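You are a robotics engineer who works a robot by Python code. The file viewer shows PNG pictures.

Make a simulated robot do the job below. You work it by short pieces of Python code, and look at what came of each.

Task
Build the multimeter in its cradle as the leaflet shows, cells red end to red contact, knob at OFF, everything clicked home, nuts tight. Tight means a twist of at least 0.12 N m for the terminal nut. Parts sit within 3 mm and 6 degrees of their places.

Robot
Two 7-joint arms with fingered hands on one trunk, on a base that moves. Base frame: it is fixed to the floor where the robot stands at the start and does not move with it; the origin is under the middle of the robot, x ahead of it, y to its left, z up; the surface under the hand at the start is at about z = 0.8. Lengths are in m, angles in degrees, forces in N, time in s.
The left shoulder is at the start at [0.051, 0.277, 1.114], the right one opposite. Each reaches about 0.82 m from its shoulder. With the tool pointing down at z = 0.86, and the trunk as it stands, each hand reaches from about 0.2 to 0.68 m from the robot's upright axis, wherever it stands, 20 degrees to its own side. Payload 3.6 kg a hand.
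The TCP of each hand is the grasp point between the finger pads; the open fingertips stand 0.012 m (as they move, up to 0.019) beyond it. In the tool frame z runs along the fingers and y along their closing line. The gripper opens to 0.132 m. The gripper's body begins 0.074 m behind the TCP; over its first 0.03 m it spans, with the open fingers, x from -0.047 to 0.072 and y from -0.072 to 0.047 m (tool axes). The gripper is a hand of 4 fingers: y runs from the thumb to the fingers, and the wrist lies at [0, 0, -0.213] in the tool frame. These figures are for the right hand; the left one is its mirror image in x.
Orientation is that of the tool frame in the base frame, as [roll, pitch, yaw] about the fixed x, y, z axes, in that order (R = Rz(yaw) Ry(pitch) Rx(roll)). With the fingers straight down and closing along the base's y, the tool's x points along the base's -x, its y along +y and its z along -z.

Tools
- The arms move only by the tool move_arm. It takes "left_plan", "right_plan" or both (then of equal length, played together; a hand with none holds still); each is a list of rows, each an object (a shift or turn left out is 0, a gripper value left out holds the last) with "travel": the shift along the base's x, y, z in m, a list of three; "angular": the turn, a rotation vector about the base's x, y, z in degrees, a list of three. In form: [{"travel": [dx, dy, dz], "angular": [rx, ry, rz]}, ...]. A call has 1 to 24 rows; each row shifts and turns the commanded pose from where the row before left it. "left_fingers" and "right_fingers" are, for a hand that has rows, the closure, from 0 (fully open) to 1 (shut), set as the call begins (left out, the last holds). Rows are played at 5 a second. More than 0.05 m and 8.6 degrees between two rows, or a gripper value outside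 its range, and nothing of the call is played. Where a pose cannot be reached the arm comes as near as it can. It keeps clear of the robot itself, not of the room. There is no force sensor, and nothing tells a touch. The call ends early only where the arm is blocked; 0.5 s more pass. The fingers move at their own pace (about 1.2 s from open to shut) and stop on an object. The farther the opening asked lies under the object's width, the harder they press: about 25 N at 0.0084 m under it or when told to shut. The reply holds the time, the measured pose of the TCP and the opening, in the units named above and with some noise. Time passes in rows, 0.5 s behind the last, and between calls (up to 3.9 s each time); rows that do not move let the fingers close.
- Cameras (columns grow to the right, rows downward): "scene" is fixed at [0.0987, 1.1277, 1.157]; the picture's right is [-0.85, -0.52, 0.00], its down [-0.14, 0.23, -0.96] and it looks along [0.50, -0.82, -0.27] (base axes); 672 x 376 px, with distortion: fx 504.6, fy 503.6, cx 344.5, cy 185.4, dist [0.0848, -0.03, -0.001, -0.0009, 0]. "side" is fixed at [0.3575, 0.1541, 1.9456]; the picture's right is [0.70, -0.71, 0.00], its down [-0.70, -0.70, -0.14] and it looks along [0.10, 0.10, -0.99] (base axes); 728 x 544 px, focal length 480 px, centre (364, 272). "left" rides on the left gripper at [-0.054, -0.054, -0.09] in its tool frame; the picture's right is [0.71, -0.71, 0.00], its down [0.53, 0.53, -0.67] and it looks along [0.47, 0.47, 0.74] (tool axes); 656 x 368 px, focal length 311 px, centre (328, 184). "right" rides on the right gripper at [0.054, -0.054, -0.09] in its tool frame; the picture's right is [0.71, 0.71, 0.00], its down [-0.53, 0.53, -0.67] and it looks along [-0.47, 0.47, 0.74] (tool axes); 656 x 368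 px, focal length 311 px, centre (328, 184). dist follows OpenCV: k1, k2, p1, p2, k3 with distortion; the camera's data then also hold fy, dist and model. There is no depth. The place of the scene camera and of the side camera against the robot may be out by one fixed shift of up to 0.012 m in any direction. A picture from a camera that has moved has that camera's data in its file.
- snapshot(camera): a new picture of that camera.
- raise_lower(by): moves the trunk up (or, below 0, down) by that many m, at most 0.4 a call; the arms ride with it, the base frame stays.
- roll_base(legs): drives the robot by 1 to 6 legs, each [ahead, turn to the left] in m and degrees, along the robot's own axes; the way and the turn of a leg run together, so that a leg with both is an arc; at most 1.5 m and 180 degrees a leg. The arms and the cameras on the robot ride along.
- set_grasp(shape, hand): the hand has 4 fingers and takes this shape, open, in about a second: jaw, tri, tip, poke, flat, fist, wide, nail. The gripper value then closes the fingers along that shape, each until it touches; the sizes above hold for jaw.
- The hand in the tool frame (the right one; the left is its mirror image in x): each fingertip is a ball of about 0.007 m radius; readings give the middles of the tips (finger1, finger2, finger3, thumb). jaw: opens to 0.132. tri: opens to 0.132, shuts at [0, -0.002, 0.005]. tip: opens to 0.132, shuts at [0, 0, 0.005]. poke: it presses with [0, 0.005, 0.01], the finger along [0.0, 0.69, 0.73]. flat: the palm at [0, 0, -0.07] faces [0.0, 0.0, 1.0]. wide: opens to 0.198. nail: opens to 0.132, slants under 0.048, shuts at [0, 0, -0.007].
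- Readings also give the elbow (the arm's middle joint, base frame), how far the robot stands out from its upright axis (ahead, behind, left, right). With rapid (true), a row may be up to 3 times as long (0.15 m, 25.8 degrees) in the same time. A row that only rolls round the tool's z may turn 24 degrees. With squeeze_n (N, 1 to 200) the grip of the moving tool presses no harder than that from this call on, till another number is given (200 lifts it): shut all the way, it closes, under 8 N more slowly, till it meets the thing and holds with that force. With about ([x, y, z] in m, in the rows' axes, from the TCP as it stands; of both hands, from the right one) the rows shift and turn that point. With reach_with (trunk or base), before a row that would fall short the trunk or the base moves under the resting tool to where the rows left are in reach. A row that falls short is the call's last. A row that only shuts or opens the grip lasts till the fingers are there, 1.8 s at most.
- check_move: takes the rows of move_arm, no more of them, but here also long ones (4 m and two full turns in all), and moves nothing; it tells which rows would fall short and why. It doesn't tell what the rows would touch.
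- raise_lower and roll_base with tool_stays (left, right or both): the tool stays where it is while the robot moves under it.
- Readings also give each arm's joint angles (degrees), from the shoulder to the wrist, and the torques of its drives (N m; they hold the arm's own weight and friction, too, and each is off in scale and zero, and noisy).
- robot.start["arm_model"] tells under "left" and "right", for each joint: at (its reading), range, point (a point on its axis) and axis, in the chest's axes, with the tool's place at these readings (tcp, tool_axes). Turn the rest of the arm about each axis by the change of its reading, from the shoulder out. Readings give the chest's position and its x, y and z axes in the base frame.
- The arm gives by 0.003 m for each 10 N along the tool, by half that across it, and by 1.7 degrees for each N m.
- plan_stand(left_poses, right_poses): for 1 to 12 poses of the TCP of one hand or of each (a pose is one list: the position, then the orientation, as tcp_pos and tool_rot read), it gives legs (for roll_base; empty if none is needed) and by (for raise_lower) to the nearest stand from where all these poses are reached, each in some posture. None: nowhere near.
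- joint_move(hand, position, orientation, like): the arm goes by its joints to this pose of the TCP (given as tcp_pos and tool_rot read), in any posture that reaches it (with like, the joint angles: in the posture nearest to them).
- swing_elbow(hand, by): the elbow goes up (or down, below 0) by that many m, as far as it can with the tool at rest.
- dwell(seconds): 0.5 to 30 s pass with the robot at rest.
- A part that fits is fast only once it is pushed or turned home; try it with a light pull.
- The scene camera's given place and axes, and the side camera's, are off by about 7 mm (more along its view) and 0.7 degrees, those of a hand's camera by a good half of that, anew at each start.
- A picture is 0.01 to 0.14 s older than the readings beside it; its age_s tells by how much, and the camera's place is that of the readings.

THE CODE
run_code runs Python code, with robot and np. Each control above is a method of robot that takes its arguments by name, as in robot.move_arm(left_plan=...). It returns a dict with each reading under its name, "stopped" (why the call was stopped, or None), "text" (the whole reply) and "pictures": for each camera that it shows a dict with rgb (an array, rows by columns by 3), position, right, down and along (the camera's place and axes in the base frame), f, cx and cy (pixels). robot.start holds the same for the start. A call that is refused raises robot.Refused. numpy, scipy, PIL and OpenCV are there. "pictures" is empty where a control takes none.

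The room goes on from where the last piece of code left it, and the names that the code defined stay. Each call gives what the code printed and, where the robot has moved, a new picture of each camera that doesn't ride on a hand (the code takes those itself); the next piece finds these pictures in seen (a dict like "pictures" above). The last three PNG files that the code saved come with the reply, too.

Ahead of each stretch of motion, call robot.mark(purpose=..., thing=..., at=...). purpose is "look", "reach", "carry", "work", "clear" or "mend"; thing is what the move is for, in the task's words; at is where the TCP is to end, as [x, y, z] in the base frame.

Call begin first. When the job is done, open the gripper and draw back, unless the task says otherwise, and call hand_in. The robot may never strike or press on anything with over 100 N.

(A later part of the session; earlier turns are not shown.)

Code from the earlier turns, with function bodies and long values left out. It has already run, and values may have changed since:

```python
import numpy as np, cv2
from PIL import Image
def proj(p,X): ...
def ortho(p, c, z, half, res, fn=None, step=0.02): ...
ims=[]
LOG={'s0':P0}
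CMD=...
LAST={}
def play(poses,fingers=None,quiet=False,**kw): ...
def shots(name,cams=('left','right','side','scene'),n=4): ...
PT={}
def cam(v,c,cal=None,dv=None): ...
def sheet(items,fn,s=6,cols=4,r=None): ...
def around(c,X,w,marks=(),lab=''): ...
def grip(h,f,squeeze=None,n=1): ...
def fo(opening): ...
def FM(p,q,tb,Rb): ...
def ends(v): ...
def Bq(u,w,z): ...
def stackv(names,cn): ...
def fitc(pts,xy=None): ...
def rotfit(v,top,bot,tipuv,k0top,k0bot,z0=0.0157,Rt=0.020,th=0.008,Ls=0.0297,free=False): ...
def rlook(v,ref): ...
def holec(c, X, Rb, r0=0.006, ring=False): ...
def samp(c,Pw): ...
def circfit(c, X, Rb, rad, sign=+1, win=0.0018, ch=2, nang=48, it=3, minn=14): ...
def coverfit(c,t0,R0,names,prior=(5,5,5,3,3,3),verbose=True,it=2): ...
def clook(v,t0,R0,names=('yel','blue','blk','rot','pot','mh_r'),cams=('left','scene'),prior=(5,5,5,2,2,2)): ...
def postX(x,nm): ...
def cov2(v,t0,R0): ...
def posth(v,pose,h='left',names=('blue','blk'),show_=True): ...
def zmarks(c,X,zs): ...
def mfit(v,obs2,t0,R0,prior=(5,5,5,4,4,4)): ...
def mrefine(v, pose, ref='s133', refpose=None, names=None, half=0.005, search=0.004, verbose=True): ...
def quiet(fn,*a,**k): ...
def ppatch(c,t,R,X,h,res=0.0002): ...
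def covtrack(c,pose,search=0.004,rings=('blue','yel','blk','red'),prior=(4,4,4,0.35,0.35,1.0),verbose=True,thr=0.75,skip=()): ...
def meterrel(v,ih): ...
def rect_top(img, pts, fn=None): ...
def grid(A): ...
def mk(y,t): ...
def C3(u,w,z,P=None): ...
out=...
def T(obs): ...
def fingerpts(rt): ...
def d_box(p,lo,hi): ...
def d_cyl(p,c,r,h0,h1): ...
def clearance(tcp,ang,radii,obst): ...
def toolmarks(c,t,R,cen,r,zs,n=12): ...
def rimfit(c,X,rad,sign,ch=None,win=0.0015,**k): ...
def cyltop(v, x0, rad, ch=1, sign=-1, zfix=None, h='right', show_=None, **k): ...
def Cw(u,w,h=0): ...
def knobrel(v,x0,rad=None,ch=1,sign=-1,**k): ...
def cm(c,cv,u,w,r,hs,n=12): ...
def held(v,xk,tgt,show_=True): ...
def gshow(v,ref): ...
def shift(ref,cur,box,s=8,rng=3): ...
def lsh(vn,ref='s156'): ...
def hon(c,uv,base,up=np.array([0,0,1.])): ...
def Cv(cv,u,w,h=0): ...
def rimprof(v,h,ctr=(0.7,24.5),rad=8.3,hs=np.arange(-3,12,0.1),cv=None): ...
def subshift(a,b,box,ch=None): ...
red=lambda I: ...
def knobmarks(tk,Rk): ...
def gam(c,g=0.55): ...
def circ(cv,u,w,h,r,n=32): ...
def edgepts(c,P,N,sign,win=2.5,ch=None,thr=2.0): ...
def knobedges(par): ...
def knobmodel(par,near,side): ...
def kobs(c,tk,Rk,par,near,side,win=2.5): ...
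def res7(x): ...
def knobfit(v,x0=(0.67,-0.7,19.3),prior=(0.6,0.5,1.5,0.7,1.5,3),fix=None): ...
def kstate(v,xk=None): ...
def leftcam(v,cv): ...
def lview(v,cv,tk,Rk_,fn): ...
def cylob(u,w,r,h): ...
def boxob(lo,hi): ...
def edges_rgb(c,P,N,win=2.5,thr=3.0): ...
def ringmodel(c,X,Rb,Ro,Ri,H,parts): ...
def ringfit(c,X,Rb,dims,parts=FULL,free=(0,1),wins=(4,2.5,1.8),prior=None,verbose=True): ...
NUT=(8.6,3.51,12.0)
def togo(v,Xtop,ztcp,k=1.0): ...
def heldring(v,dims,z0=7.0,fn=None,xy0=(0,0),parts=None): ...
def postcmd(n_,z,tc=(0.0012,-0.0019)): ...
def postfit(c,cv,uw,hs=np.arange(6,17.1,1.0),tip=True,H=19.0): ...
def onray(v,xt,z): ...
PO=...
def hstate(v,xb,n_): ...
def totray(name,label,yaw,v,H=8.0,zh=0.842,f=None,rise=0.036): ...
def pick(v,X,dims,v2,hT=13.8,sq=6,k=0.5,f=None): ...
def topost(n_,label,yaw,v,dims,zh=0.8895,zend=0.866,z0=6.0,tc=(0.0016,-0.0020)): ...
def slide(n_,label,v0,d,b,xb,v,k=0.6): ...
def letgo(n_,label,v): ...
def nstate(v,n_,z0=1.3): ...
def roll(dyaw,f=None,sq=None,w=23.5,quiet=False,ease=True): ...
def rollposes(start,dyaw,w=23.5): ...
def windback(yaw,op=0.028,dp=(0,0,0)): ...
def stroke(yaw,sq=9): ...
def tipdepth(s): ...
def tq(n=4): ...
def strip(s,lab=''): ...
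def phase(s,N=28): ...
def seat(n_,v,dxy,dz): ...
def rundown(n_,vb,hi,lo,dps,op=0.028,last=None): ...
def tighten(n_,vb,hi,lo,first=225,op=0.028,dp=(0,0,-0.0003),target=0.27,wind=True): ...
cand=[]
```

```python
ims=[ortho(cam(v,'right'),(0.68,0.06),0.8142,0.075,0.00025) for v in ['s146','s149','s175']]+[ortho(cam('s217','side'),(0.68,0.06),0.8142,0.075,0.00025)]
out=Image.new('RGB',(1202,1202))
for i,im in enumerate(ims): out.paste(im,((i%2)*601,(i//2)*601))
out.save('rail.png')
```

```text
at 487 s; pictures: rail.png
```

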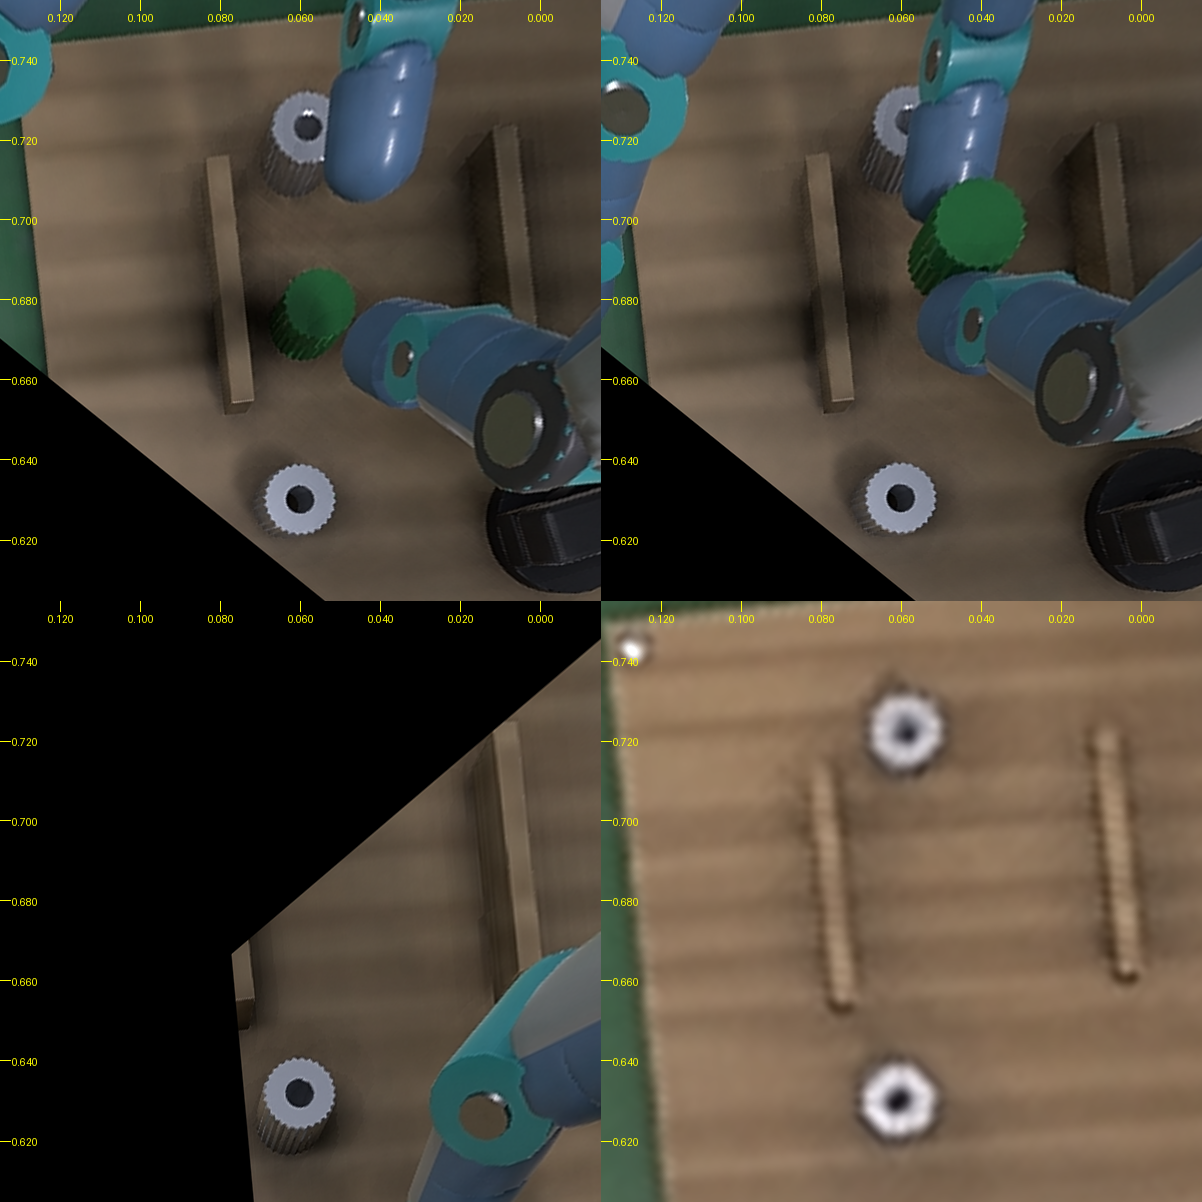

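```python
def railob(p):
    a=np.radians(5.6); q=p.copy(); d=p[:,:2]-[654.3,74.8]; q[:,0]=d@[np.cos(a),np.sin(a)]; q[:,1]=d@[-np.sin(a),np.cos(a)]
    return boxob([0,-2.9,0],[62,2.9,10.4])(q)
for n_ in ('nutB','nutC'):
    u,w=PT[n_][:2]*1000
    print(n_,[(an,clearance((u,w,15),an,[20]*4,{'rail':railob})[0]) for an in range(0,90,10)])
```

```text
nutB [(0, np.float64(2.8)), (10, np.float64(-0.7)), (20, np.float64(-3.2)), (30, np.float64(-3.2)), (40, np.float64(-1.7)), (50, np.float64(0.7)), (60, np.float64(4.2)), (70, np.float64(8.0)), (80, np.float64(6.6))]
nutC [(0, np.float64(-3.4)), (10, np.float64(-6.9)), (20, np.float64(-8.7)), (30, np.float64(-7.7)), (40, np.float64(-7.2)), (50, np.float64(-5.1)), (60, np.float64(-2.2)), (70, np.float64(0.9)), (80, np.float64(0.0))]
at 487 s; pictures: none, as the robot has not moved
```

```python
robot.mark(purpose='clear',thing='terminal nut',at=list(CMD['right'][0]+[0,0,0.03]))
r=grip('right',fo(0.028)); print(r['right_joint torques'][6])
shots('s224',['right']); s=nstate('s224','red',z0=3); print(phase(s))
sheet([around(s['c'],s['X'],60,[s['P']],'released')],'k224.png',r=600)
X=totray('nutB','terminal nut',252,'s225',H=12.0,zh=0.846,rise=0.03)
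```

```text
t 488.3 right cmd [0.3859 0.174  0.875 ] 88.9 read-cmd mm [ 0.7 -2.4 -1.3] rot [-180.0, 0.2, 89.0] open 0.0283 q [65.3, 34.8, -69.0, 127.4, 72.6, -97.7, 118.7]
tips [[0.0204, -0.0003, 0.0048], [-0.0001, 0.02, 0.0048], [-0.0204, 0.0004, 0.0053], [-0.0002, -0.0202, 0.0048]]
-0.1
s224 yaw 89 nut top in tool [0.92 0.31 3.12] tilt [-0.3 -0.7] | in cover [-0.26 -0.34 19.83] on axis h 19.93 | TCP [-0.68 -1.21 22.96] | cover [-0.1  1.3  0.9] [ 0.04 -0.03  5.62]
(9.6, array([10. ,  8.5, 10.1,  9.6]), np.float64(0.95))
every row is in reach
t 493.1 right cmd [0.6297 0.0624 0.846 ] 252.0 read-cmd mm [-0.8 -4.6 -2.2] rot [179.6, 0.3, -108.1] open 0.0288 q [67.1, 54.6, -71.4, 91.2, 82.1, -79.9, -96.1]
true-cmd [-0.71 -3.89 -1.46]
ringfit [-0.36  0.75  0.    8.6   3.51 12.    0.    0.  ] n 91 med 0.2
[0.6297 0.0614 0.8158] in tool [-2.82  0.12 28.75]
at 493 s; pictures: scene, side, k224.png, ks225.png
```

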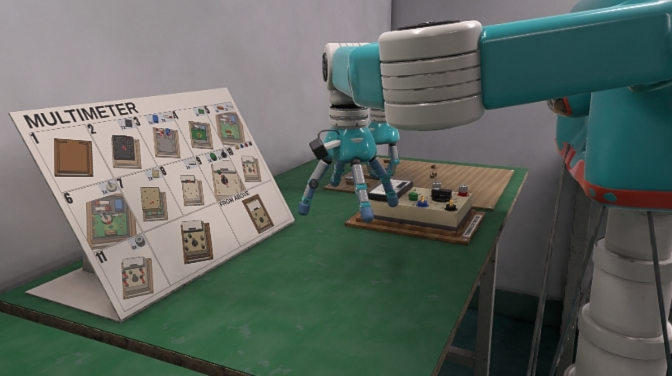

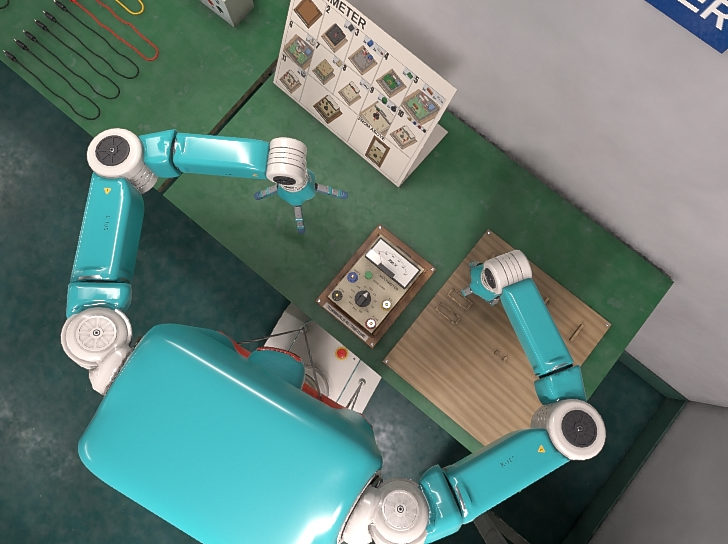

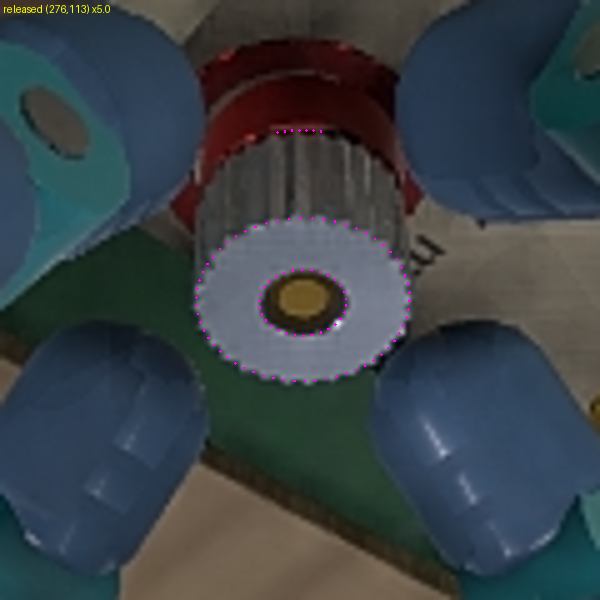

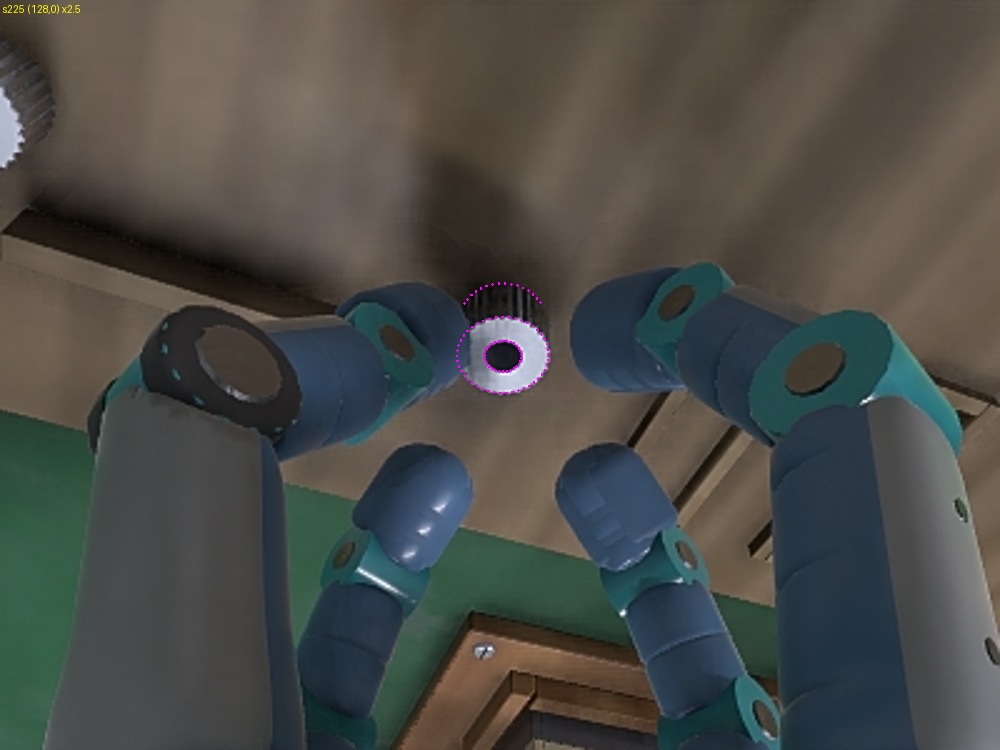

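```python
e,xt=pick('s225',X,NUT,'s226',hT=14.6,k=0.5,sq=9)
assert abs(xt[2]-3)<2 and np.hypot(*xt[:2])<2
xb,cv,b,d=topost('blk','terminal nut',366,'s227',NUT,z0=2.0,tc=(0.0010,-0.0019),zend=0.875,zh=0.890)
print(LAST['r']["right joints allow a turn about the tool's z of"]); s0=nstate('s227','blk')
```

```text
t 494.3 right cmd [0.63   0.0638 0.8194] 252.0 read-cmd mm [ 1.1 -2.8 -1. ] rot [179.8, 0.2, -108.3] open 0.0288 q [65.2, 52.6, -72.3, 88.7, 80.0, -77.7, -96.5]
(np.float64(2.9), array([-0.1, -0. ,  2.9]))
ringfit [ 0.97 -0.64  0.    8.6   3.51 12.    0.    0.  ] n 90 med 0.23
before closing: top in tool [0.09 0.38 2.47]
t 495.0 right cmd [0.63   0.0638 0.8194] 252.0 read-cmd mm [ 0.8 -2.9 -0.8] rot [179.8, 0.2, -108.3] open 0.0162 q [65.1, 52.6, -72.3, 88.8, 80.0, -77.7, -96.5]
tips [[0.0151, 0.0, 0.0049], [0.0001, 0.0148, 0.0052], [-0.0148, -0.0001, 0.0048], [0.0, -0.0148, 0.0058]]
ringfit [-0.12 -0.38 -0.66  8.6   3.51 12.    1.09 -0.72] n 75 med 0.22
s226 top in tool [-0.12  0.38  2.63] tilt [ 1.1 -0.7]
every row is in reach 20
t 499.4 right cmd [0.3759 0.2729 0.89  ] 366.0 read-cmd mm [ 0.  -3.1 -1.7] rot [-180.0, 0.4, 5.8] open 0.0135 q [83.0, 21.2, -77.7, 110.2, 81.6, -87.0, -155.0]
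[[0.0128, 0.0001, 0.0039], [0.0, 0.0123, 0.005], [-0.0118, -0.0001, 0.0053], [-0.0007, -0.0119, 0.0046]]
ringfit [-0.36 -0.59 -0.04  8.6   3.51 12.   -1.04 -0.47] n 74 med 0.14
s227 top in tool [-0.36  0.59  3.04] tilt [-1.  -0.5]
in hand [ 0.24 -0.06  2.  ]
s227 bottom in cover [-81.14  49.86  23.58] error [-1.24 -0.54] TCP h 37.58 cover d [0.  0.4 0.6]
[330.0, -10.0]
s227 yaw 366 nut top in tool [-0.53  0.76  3.33] tilt [-0.6 -0.1] | in cover [-1.91 -1.35 34.28] on axis h 36.94 | TCP [-1.35 -0.59 37.6 ] | cover [0.  0.4 0.6] [ 0.1  -0.14  5.58]
at 499 s; pictures: scene, side, ks226.png, as227.png, ks227.png
```

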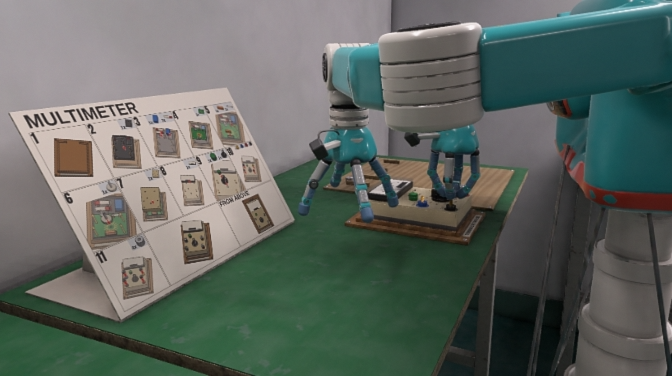

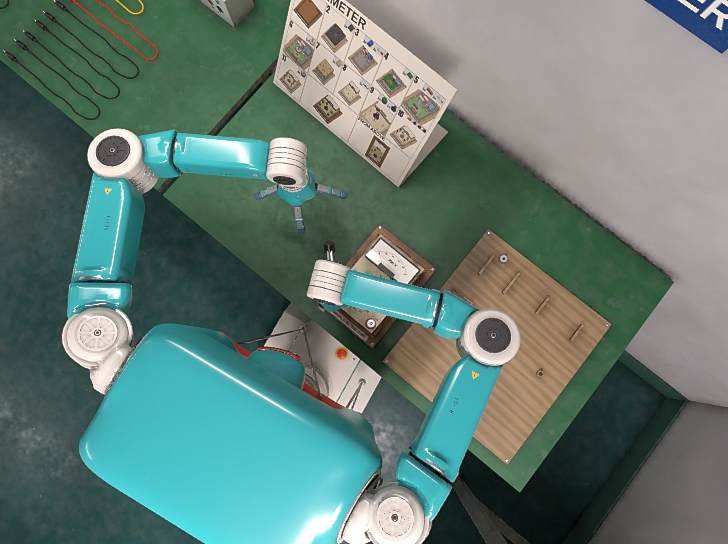

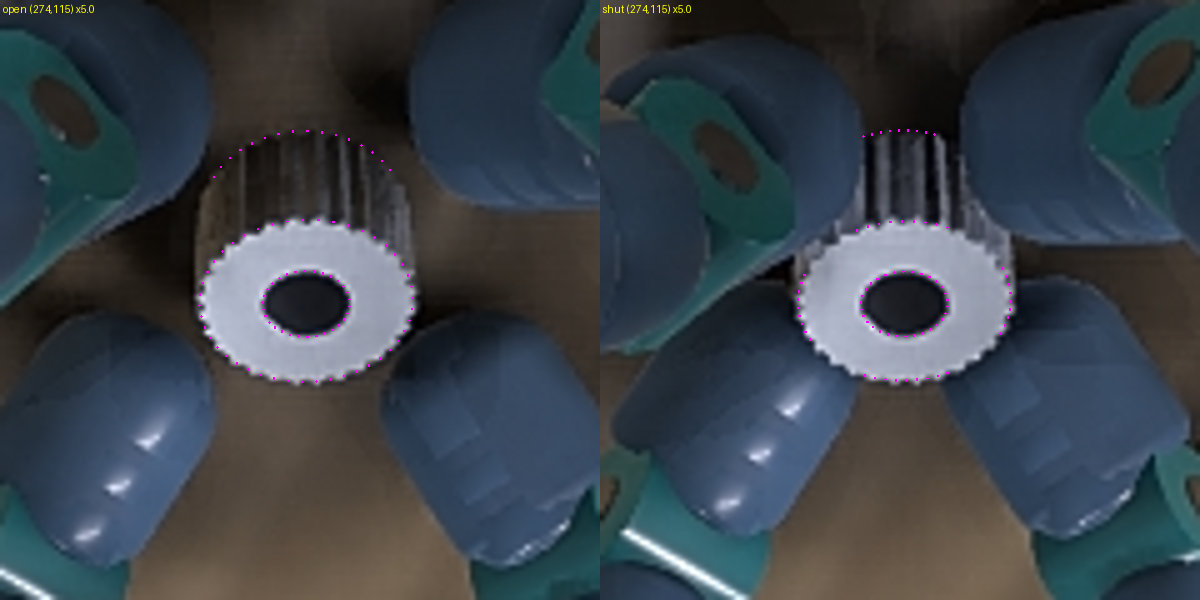

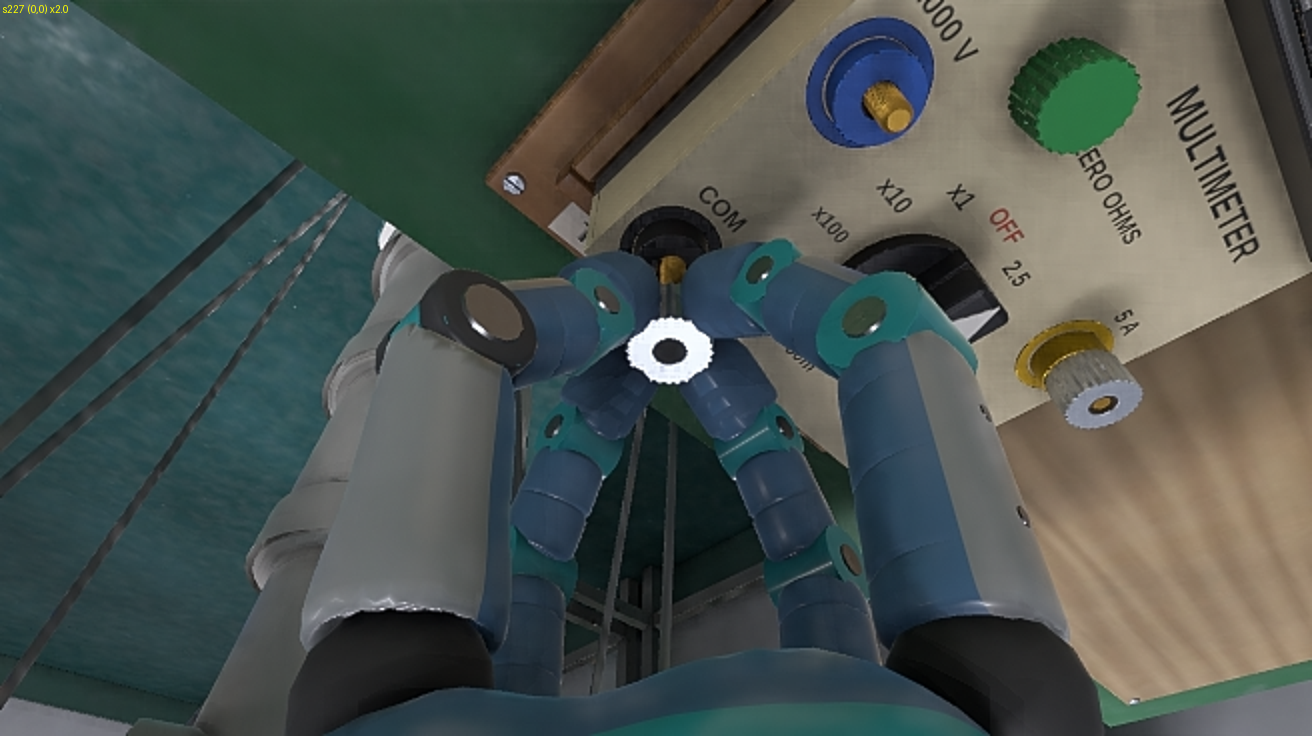

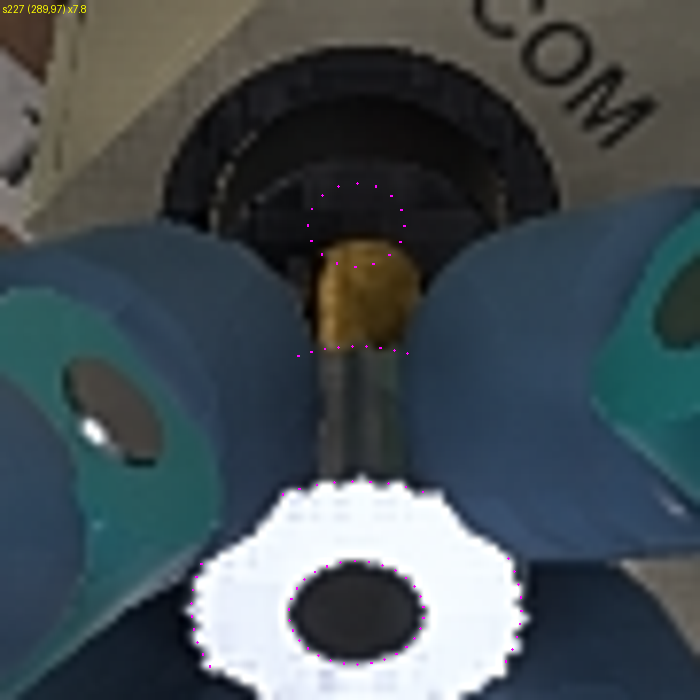

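```python
PO['blk']=np.array([-79.55,50.1])
s1=seat('blk','s228',[0.0011,0.0002],-0.0134)
```

```text
t 500.9 right cmd [0.377  0.2731 0.8766] 366.0 read-cmd mm [ 0.2 -3.  -0.7] rot [-179.9, 0.4, 5.8] open 0.0147 q [81.8, 21.0, -79.0, 109.8, 80.1, -86.0, -155.3]
(np.float64(2.5), array([ 0.8, -2.3,  3.7]))
s228 yaw 366 nut top in tool [-0.04  0.63  2.33] tilt [ 0.8 -0.2] | in cover [-0.36 -0.78 22.53] on axis h 23.47 | TCP [-0.29 -0.15 24.86] | cover [-0.2  0.6  0.3] [ 0.12 -0.15  6.04]
18.0
at 501 s; pictures: scene, side, ks228.png
```

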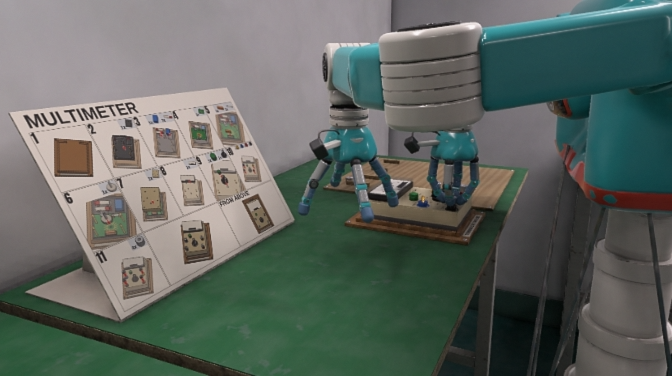

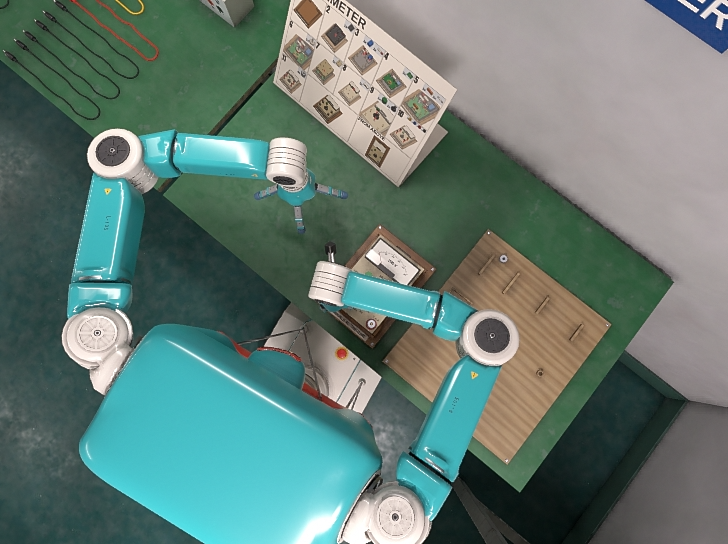

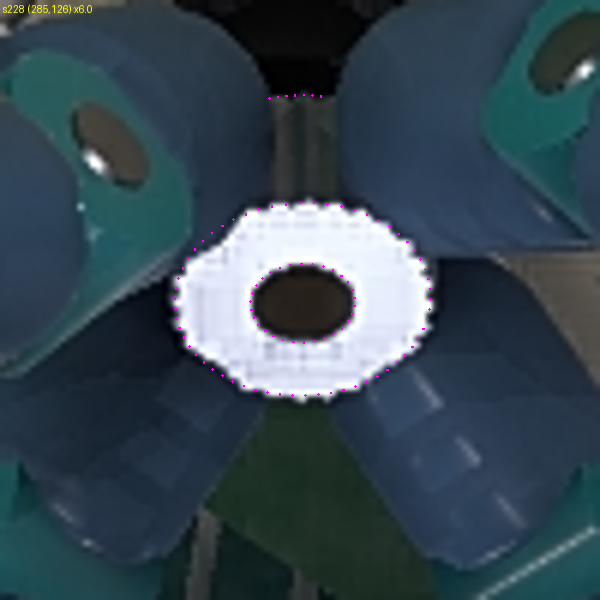

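```python
robot.mark(purpose='work',thing='terminal nut',at=list(CMD['right'][0]+[0,0,-0.0015]))
r=play({'right':rollposes(CMD['right'],43-366)}); print(r['right_joint torques'][6],r["right joints allow a turn about the tool's z of"])
shots('s229',['right']); s2=nstate('s229','blk',z0=2.3); print(tipdepth(s2))
sheet([around(s['c'],s['X'],40,[s['P']],'') for s in (s1,s2)],'k229.png',r=600,cols=2)
```

```text
t 504.4 right cmd [0.377  0.2731 0.8766] 43.0 read-cmd mm [ 0.5 -3.1 -1.2] rot [-179.8, 0.1, 42.7] open 0.0143 q [68.8, 16.8, -67.5, 109.5, 70.4, -100.7, 163.9]
-0.11 [10.0, -340.0]
s229 yaw 43 nut top in tool [-0.04  0.37  2.77] tilt [-0.3 -1.4] | in cover [-0.1  -0.86 21.87] on axis h 22.9 | TCP [-0.28 -0.54 24.65] | cover [0.6 0.4 0.6] [ 0.02 -0.01  5.98]
23.1
at 504 s; pictures: scene, side, k229.png
```

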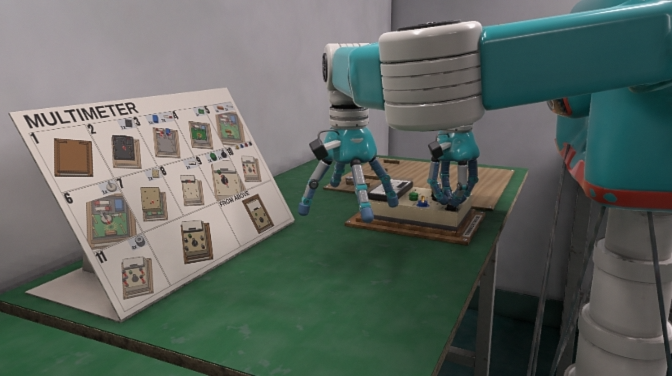

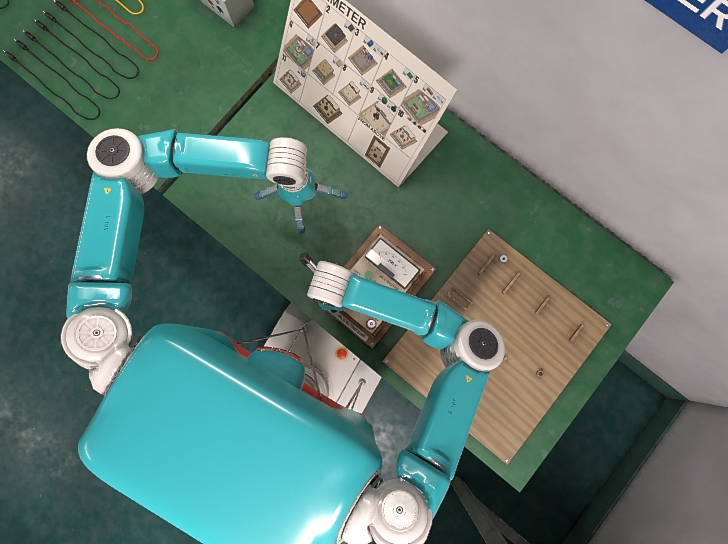

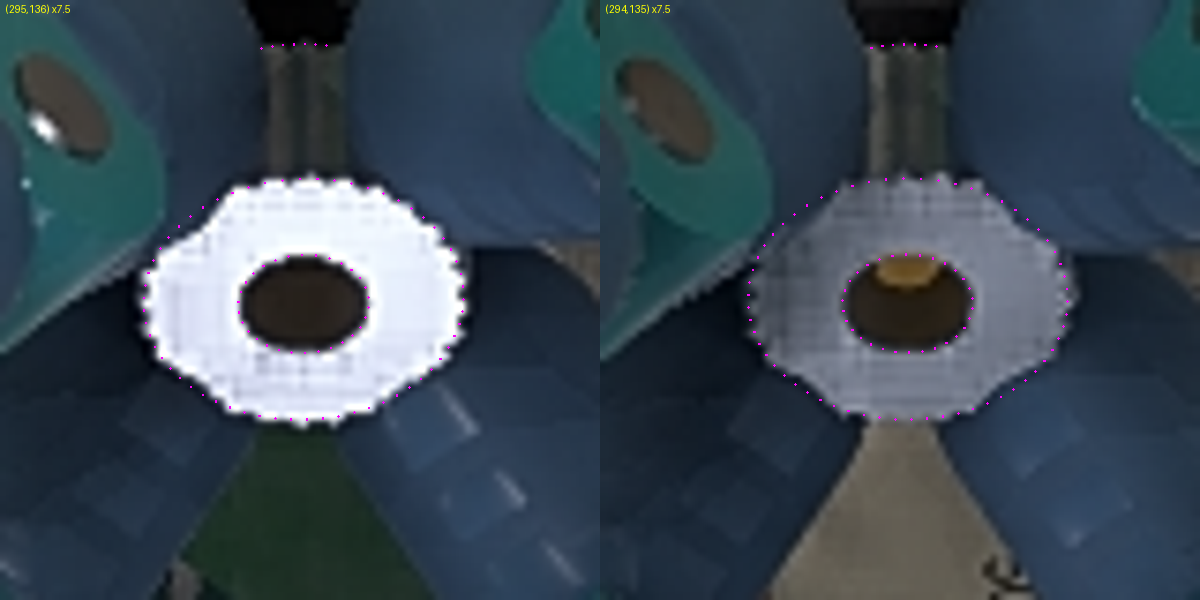

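```python
S=rundown('blk','s230',371,43,[(0.0002,0.0002,-0.0011),(0,0,0),(0,0,-0.0003)])
```

```text
t 509.0 right cmd [0.3772 0.2733 0.8755] 371.0 read-cmd mm [ 0.3 -5.3 -1.5] rot [-179.9, 0.3, 10.9] open 0.0294 q [88.4, 21.9, -86.2, 109.6, 83.9, -77.6, -159.3]
t 513.5 right cmd [0.3772 0.2733 0.8755] 43.0 read-cmd mm [ 0.1 -3.8 -3. ] rot [180.0, 0.3, 42.6] open 0.0148 q [69.6, 17.1, -68.7, 109.2, 71.0, -99.3, 164.3]
  j7 torque -0.06 tips [[13.6, -0.5, 5.4], [0.0, 11.5, 4.2], [-12.5, 0.6, 5.2], [0.3, -13.3, 5.3]]
s230_0 yaw 43 nut top in tool [-0.34  0.06  1.11] tilt [ 0.7 -0.5] | in cover [ 0.01 -0.86 21.03] on axis h 22.01 | TCP [ 0.26 -0.61 22.14] | cover [ 0.1 -0.1  0.1] [ 0.12 -0.03  5.71]
  top from post tip 22.2
t 517.8 right cmd [0.3772 0.2733 0.8755] 371.0 read-cmd mm [-1.  -4.4 -0.7] rot [180.0, 0.0, 11.0] open 0.028 q [88.7, 21.7, -86.3, 109.7, 83.8, -77.7, -159.0]
t 521.9 right cmd [0.3772 0.2733 0.8755] 43.0 read-cmd mm [-0.8 -3.6 -3. ] rot [-179.8, 0.2, 43.1] open 0.0138 q [69.7, 17.2, -68.7, 109.2, 71.1, -99.2, 163.9]
  j7 torque -0.02 tips [[11.6, 0.3, 4.8], [0.3, 11.7, 4.6], [-12.5, 0.4, 4.9], [0.3, -12.8, 5.1]]
s230_1 yaw 43 nut top in tool [-0.57  0.16  2.51] tilt [ 1.2 -0.1] | in cover [-0.02 -1.09 20.  ] on axis h 21.26 | TCP [ 0.36 -0.62 22.51] | cover [-0.8  0.7  0.3] [ 0.14 -0.1   6.11]
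  top from post tip 21.15
t 526.6 right cmd [0.3772 0.2733 0.8752] 371.0 read-cmd mm [-1.2 -4.1 -2.3] rot [179.7, 0.0, 11.1] open 0.0277 q [89.5, 21.6, -87.0, 109.6, 84.3, -77.1, -159.1]
t 531.5 right cmd [0.3772 0.2733 0.8752] 43.0 read-cmd mm [-0.8 -4.5 -0.6] rot [-179.9, 0.2, 42.8] open 0.0115 q [69.9, 17.3, -68.8, 109.3, 71.3, -99.2, 164.2]
  j7 torque -0.02 tips [[11.8, -0.3, 6.6], [0.0, 12.5, 4.8], [-13.1, -0.5, 6.7], [0.0, -13.1, 5.4]]
s230_2 yaw 43 nut top in tool [-0.62  0.3   3.3 ] tilt [ 0.7 -0.7] | in cover [ 0.01 -0.92 19.25] on axis h 20.32 | TCP [ 0.34 -0.29 22.55] | cover [-0.3 -0.5  1.7] [0.21 0.07 6.17]
  top from post tip 20.45
at 531 s; pictures: scene, side, ks230.png
```

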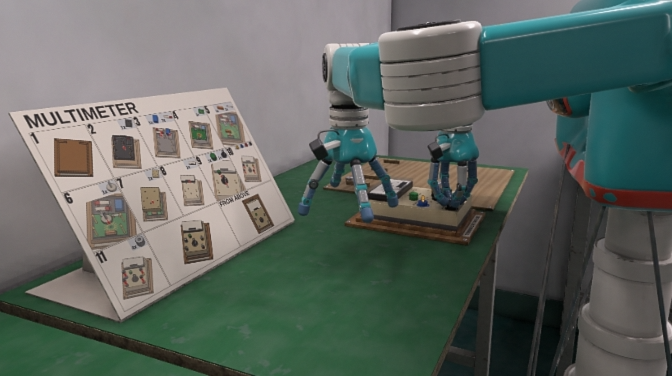

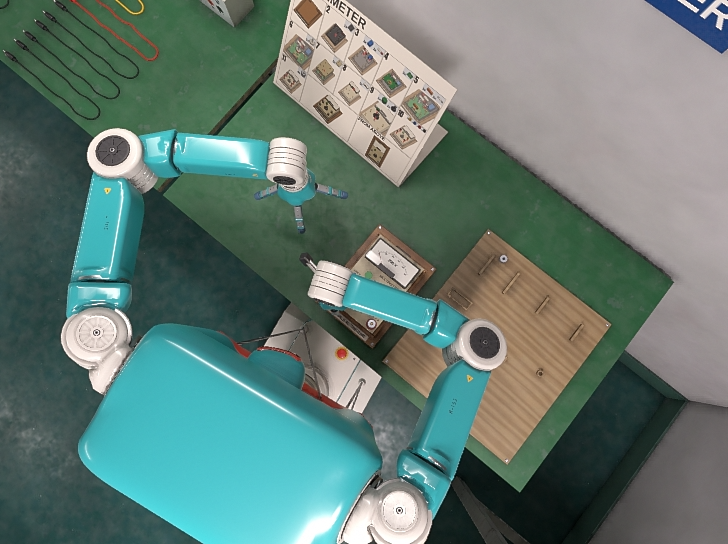

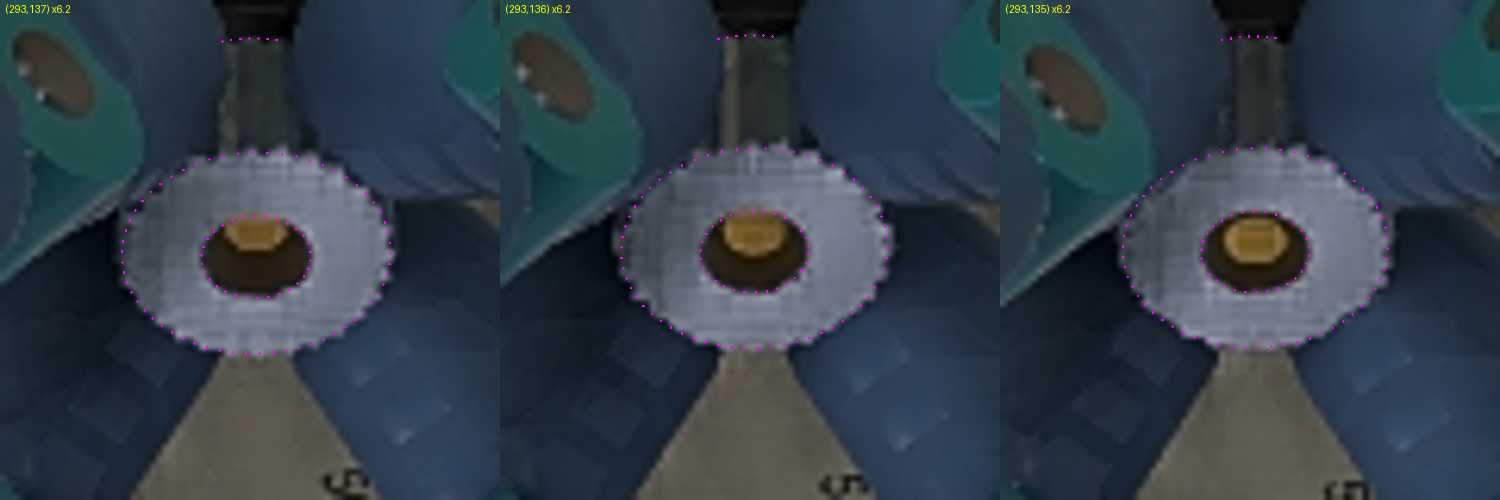

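```python
T_,s=tighten('blk','s231',352,43,first=250,dp=(0.0002,0.0003,-0.0003),target=0.26)
```

```text
t 536.5 right cmd [0.3774 0.2736 0.8749] 352.0 read-cmd mm [-0.6 -4.3 -2.1] rot [179.7, 0.1, -8.3] open 0.0278 q [88.2, 21.4, -85.9, 109.1, 83.8, -78.4, -140.2]
t 540.8 right cmd [0.3774 0.2736 0.8749] 102.0 read-cmd mm [-2.  -3.5 -3. ] rot [-179.9, -0.1, 102.0] open 0.0119 q [75.4, 19.1, -73.7, 109.6, 75.2, -93.1, 107.1]
  j7 torque 0.15 tips [[11.0, 0.1, 5.4], [0.0, 13.5, 5.4], [-13.2, -0.3, 5.1], [-0.8, -11.1, 4.4]]
s231_0 yaw 102 nut top in tool [-0.9   1.53  3.18] tilt [2.9 1.7] | in cover [ 0.81 -0.56 18.67] on axis h 19.82 | TCP [-0.8   0.18 21.86] | cover [-0.2 -0.2 -0.1] [0.2  0.01 5.95]
  torque 0.15 phase 3.1 tip 19.7
t 541.5 right cmd [0.3774 0.2736 0.8749] 78.9 read-cmd mm [-0.4 -3.4 -1.6] rot [-179.8, -0.1, 79.3] open 0.012 q [73.8, 18.7, -72.4, 109.5, 74.0, -94.5, 129.3]
j7 [0.29, 0.36] mean 0.325
covtrack: too few []
s231_1 yaw 79 nut top in tool [-1.54  2.12  4.24] tilt [ 1.1 -0.1] | in cover [ 0.84 -2.05 19.12] on axis h 21.69 | TCP [-0.74  0.01 23.37] | cover [0. 0. 0.] [-0.    0.    5.71]
  torque 0.31 phase 8.7 tip 18.0
at 542 s; pictures: scene, side, ks231.png
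```

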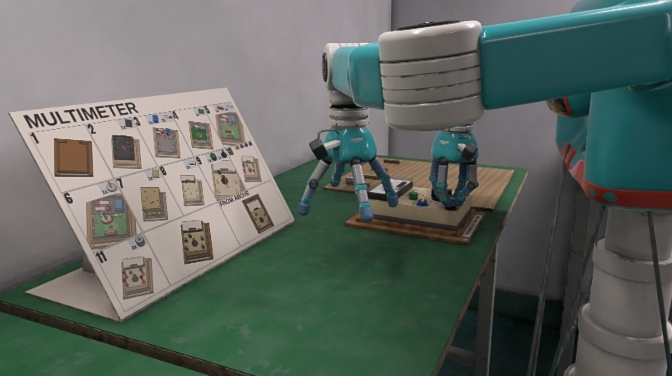

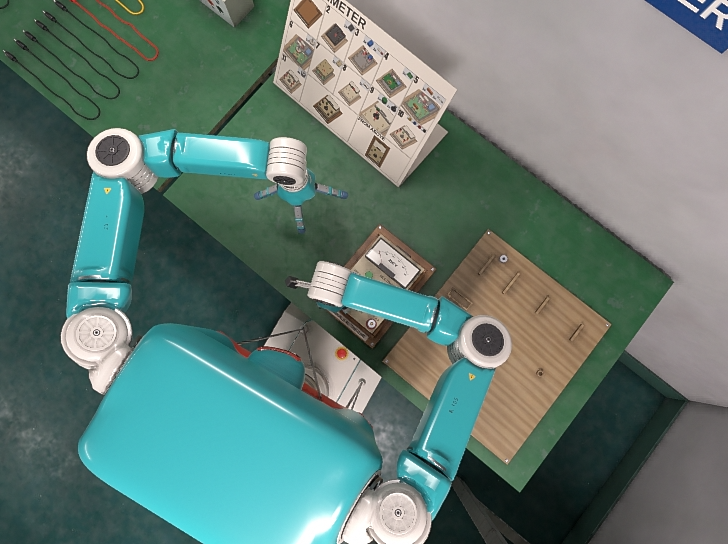

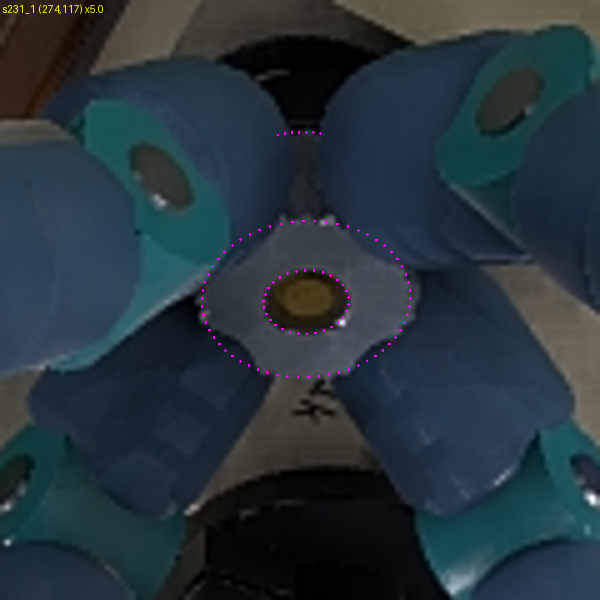

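```python
robot.mark(purpose='clear',thing='terminal nut',at=list(CMD['right'][0]+[0,0,0.03]))
r=grip('right',fo(0.027)); print(r['right_joint torques'][6])
shots('s232',['right']); s=nstate('s232','blk',z0=3); print(phase(s))
sheet([around(s['c'],s['X'],60,[s['P']],'released')],'k232.png',r=600)
X=totray('nutC','terminal nut',254,'s233',H=12.0,zh=0.842,rise=0.03)
```

```text
t 544.2 right cmd [0.3774 0.2736 0.8749] 78.9 read-cmd mm [-1.2 -3.3 -0.9] rot [-179.8, 0.1, 79.0] open 0.0279 q [73.8, 18.7, -72.4, 109.5, 74.1, -94.6, 129.5]
tips [[0.0203, 0.0009, 0.0048], [-0.0006, 0.0195, 0.0053], [-0.0205, 0.0007, 0.0048], [0.0002, -0.02, 0.0045]]
-0.07
covtrack: too few ['x1k']
s232 yaw 79 nut top in tool [0.3  0.49 3.44] tilt [-1.3  0. ] | in cover [-0.32  0.41 19.9 ] on axis h 19.29 | TCP [-0.86  0.26 23.35] | cover [0. 0. 0.] [-0.    0.    5.71]
(11.3, array([12.8,  9.1, 11.3, 12.2]), np.float64(0.73))
every row is in reach
t 549.4 right cmd [0.7211 0.0609 0.842 ] 254.0 read-cmd mm [ 0.3 -2.7 -0.1] rot [180.0, 0.2, -106.0] open 0.0279 q [71.6, 43.8, -71.2, 60.6, 84.7, -80.2, -117.7]
true-cmd [-0.44 -2.58 -0.38]
ringfit [ 0.45  0.27  0.    8.6   3.51 12.    0.    0.  ] n 86 med 0.15
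[0.7219 0.0594 0.8158] in tool [-1.27 -0.81 25.82]
at 549 s; pictures: scene, side, k232.png, ks233.png
```

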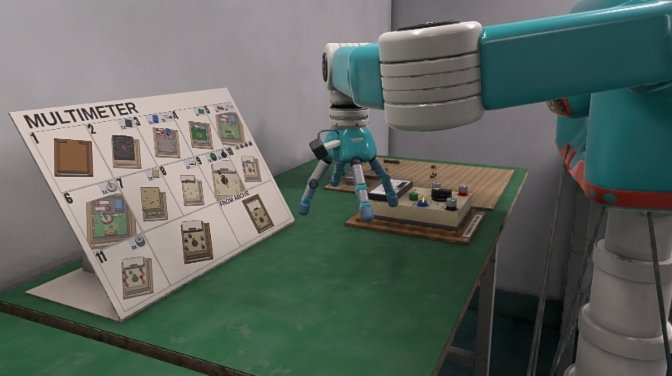

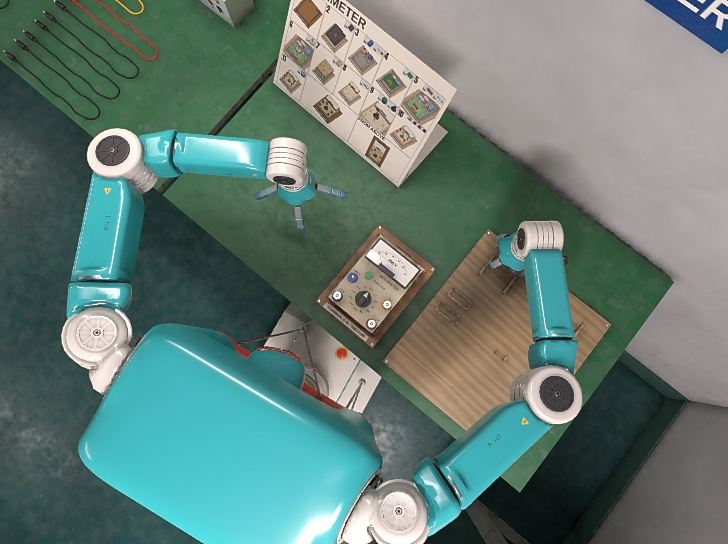

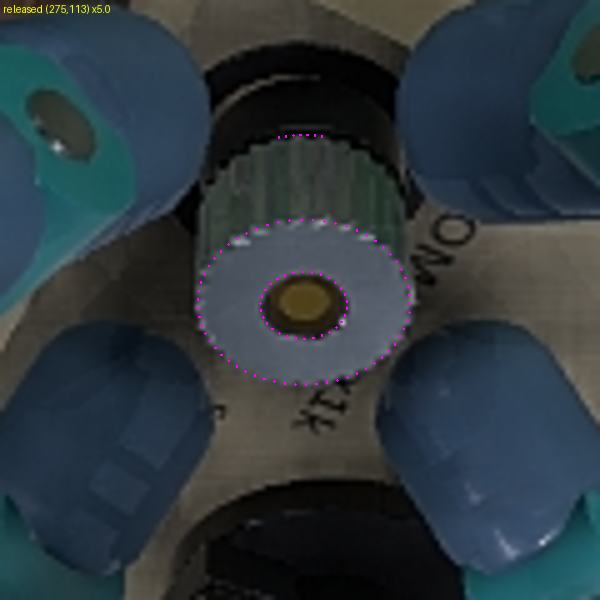

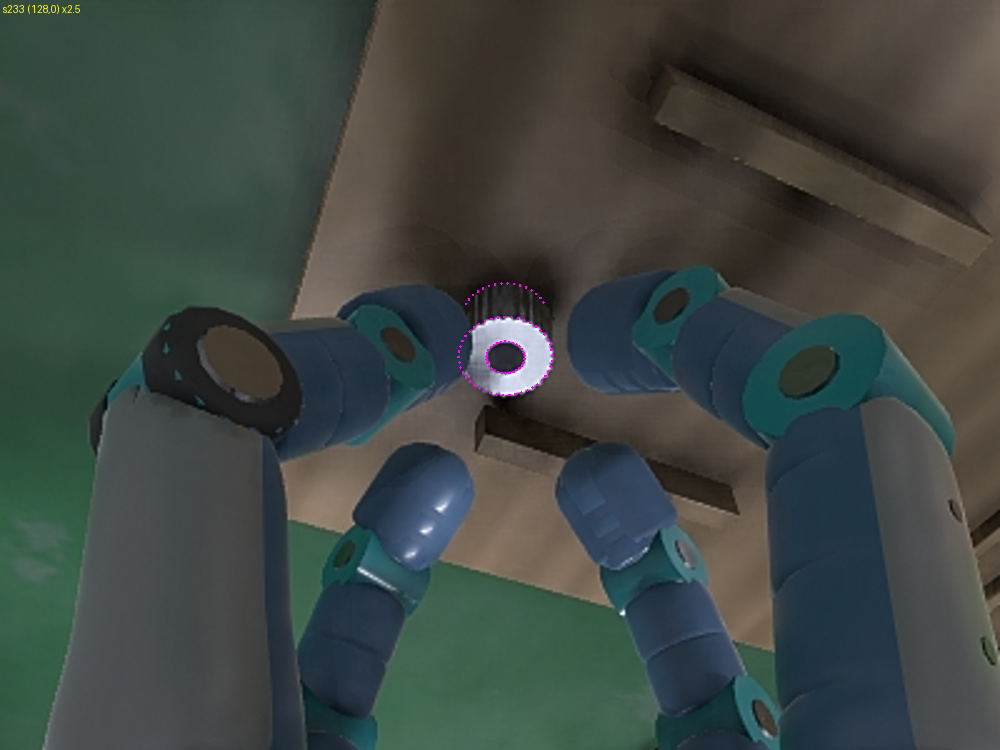

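```python
e,xt=pick('s233',X,NUT,'s234',hT=15.2,k=0.45,sq=9)
```

```text
t 550.7 right cmd [0.7216 0.0614 0.8193] 254.0 read-cmd mm [ 1.1 -4.8  0.4] rot [180.0, 0.2, -106.1] open 0.028 q [69.9, 41.9, -71.4, 57.8, 83.7, -78.2, -118.9]
(np.float64(0.1), array([-1.1, -2. ,  1.3]))
ringfit [ 0.21 -0.12  0.    8.6   3.51 12.    0.    0.  ] n 91 med 0.15
before closing: top in tool [-2.17  1.09  3.67]
t 551.8 right cmd [0.7216 0.0614 0.8193] 254.0 read-cmd mm [ 1.4 -4.8  0.3] rot [180.0, 0.2, -106.1] open 0.015 q [69.9, 41.9, -71.4, 57.8, 83.7, -78.2, -118.9]
tips [[0.0123, 0.0002, 0.0048], [-0.0002, 0.0133, 0.0053], [-0.0141, 0.0002, 0.0051], [0.0005, -0.0126, 0.0056]]
ringfit [-1.01  0.02 -0.16  8.6   3.51 12.   -0.57 -0.37] n 73 med 0.17
s234 top in tool [-1.01 -0.02  3.32] tilt [-0.6 -0.4]
at 552 s; pictures: scene, side, ks234.png
```

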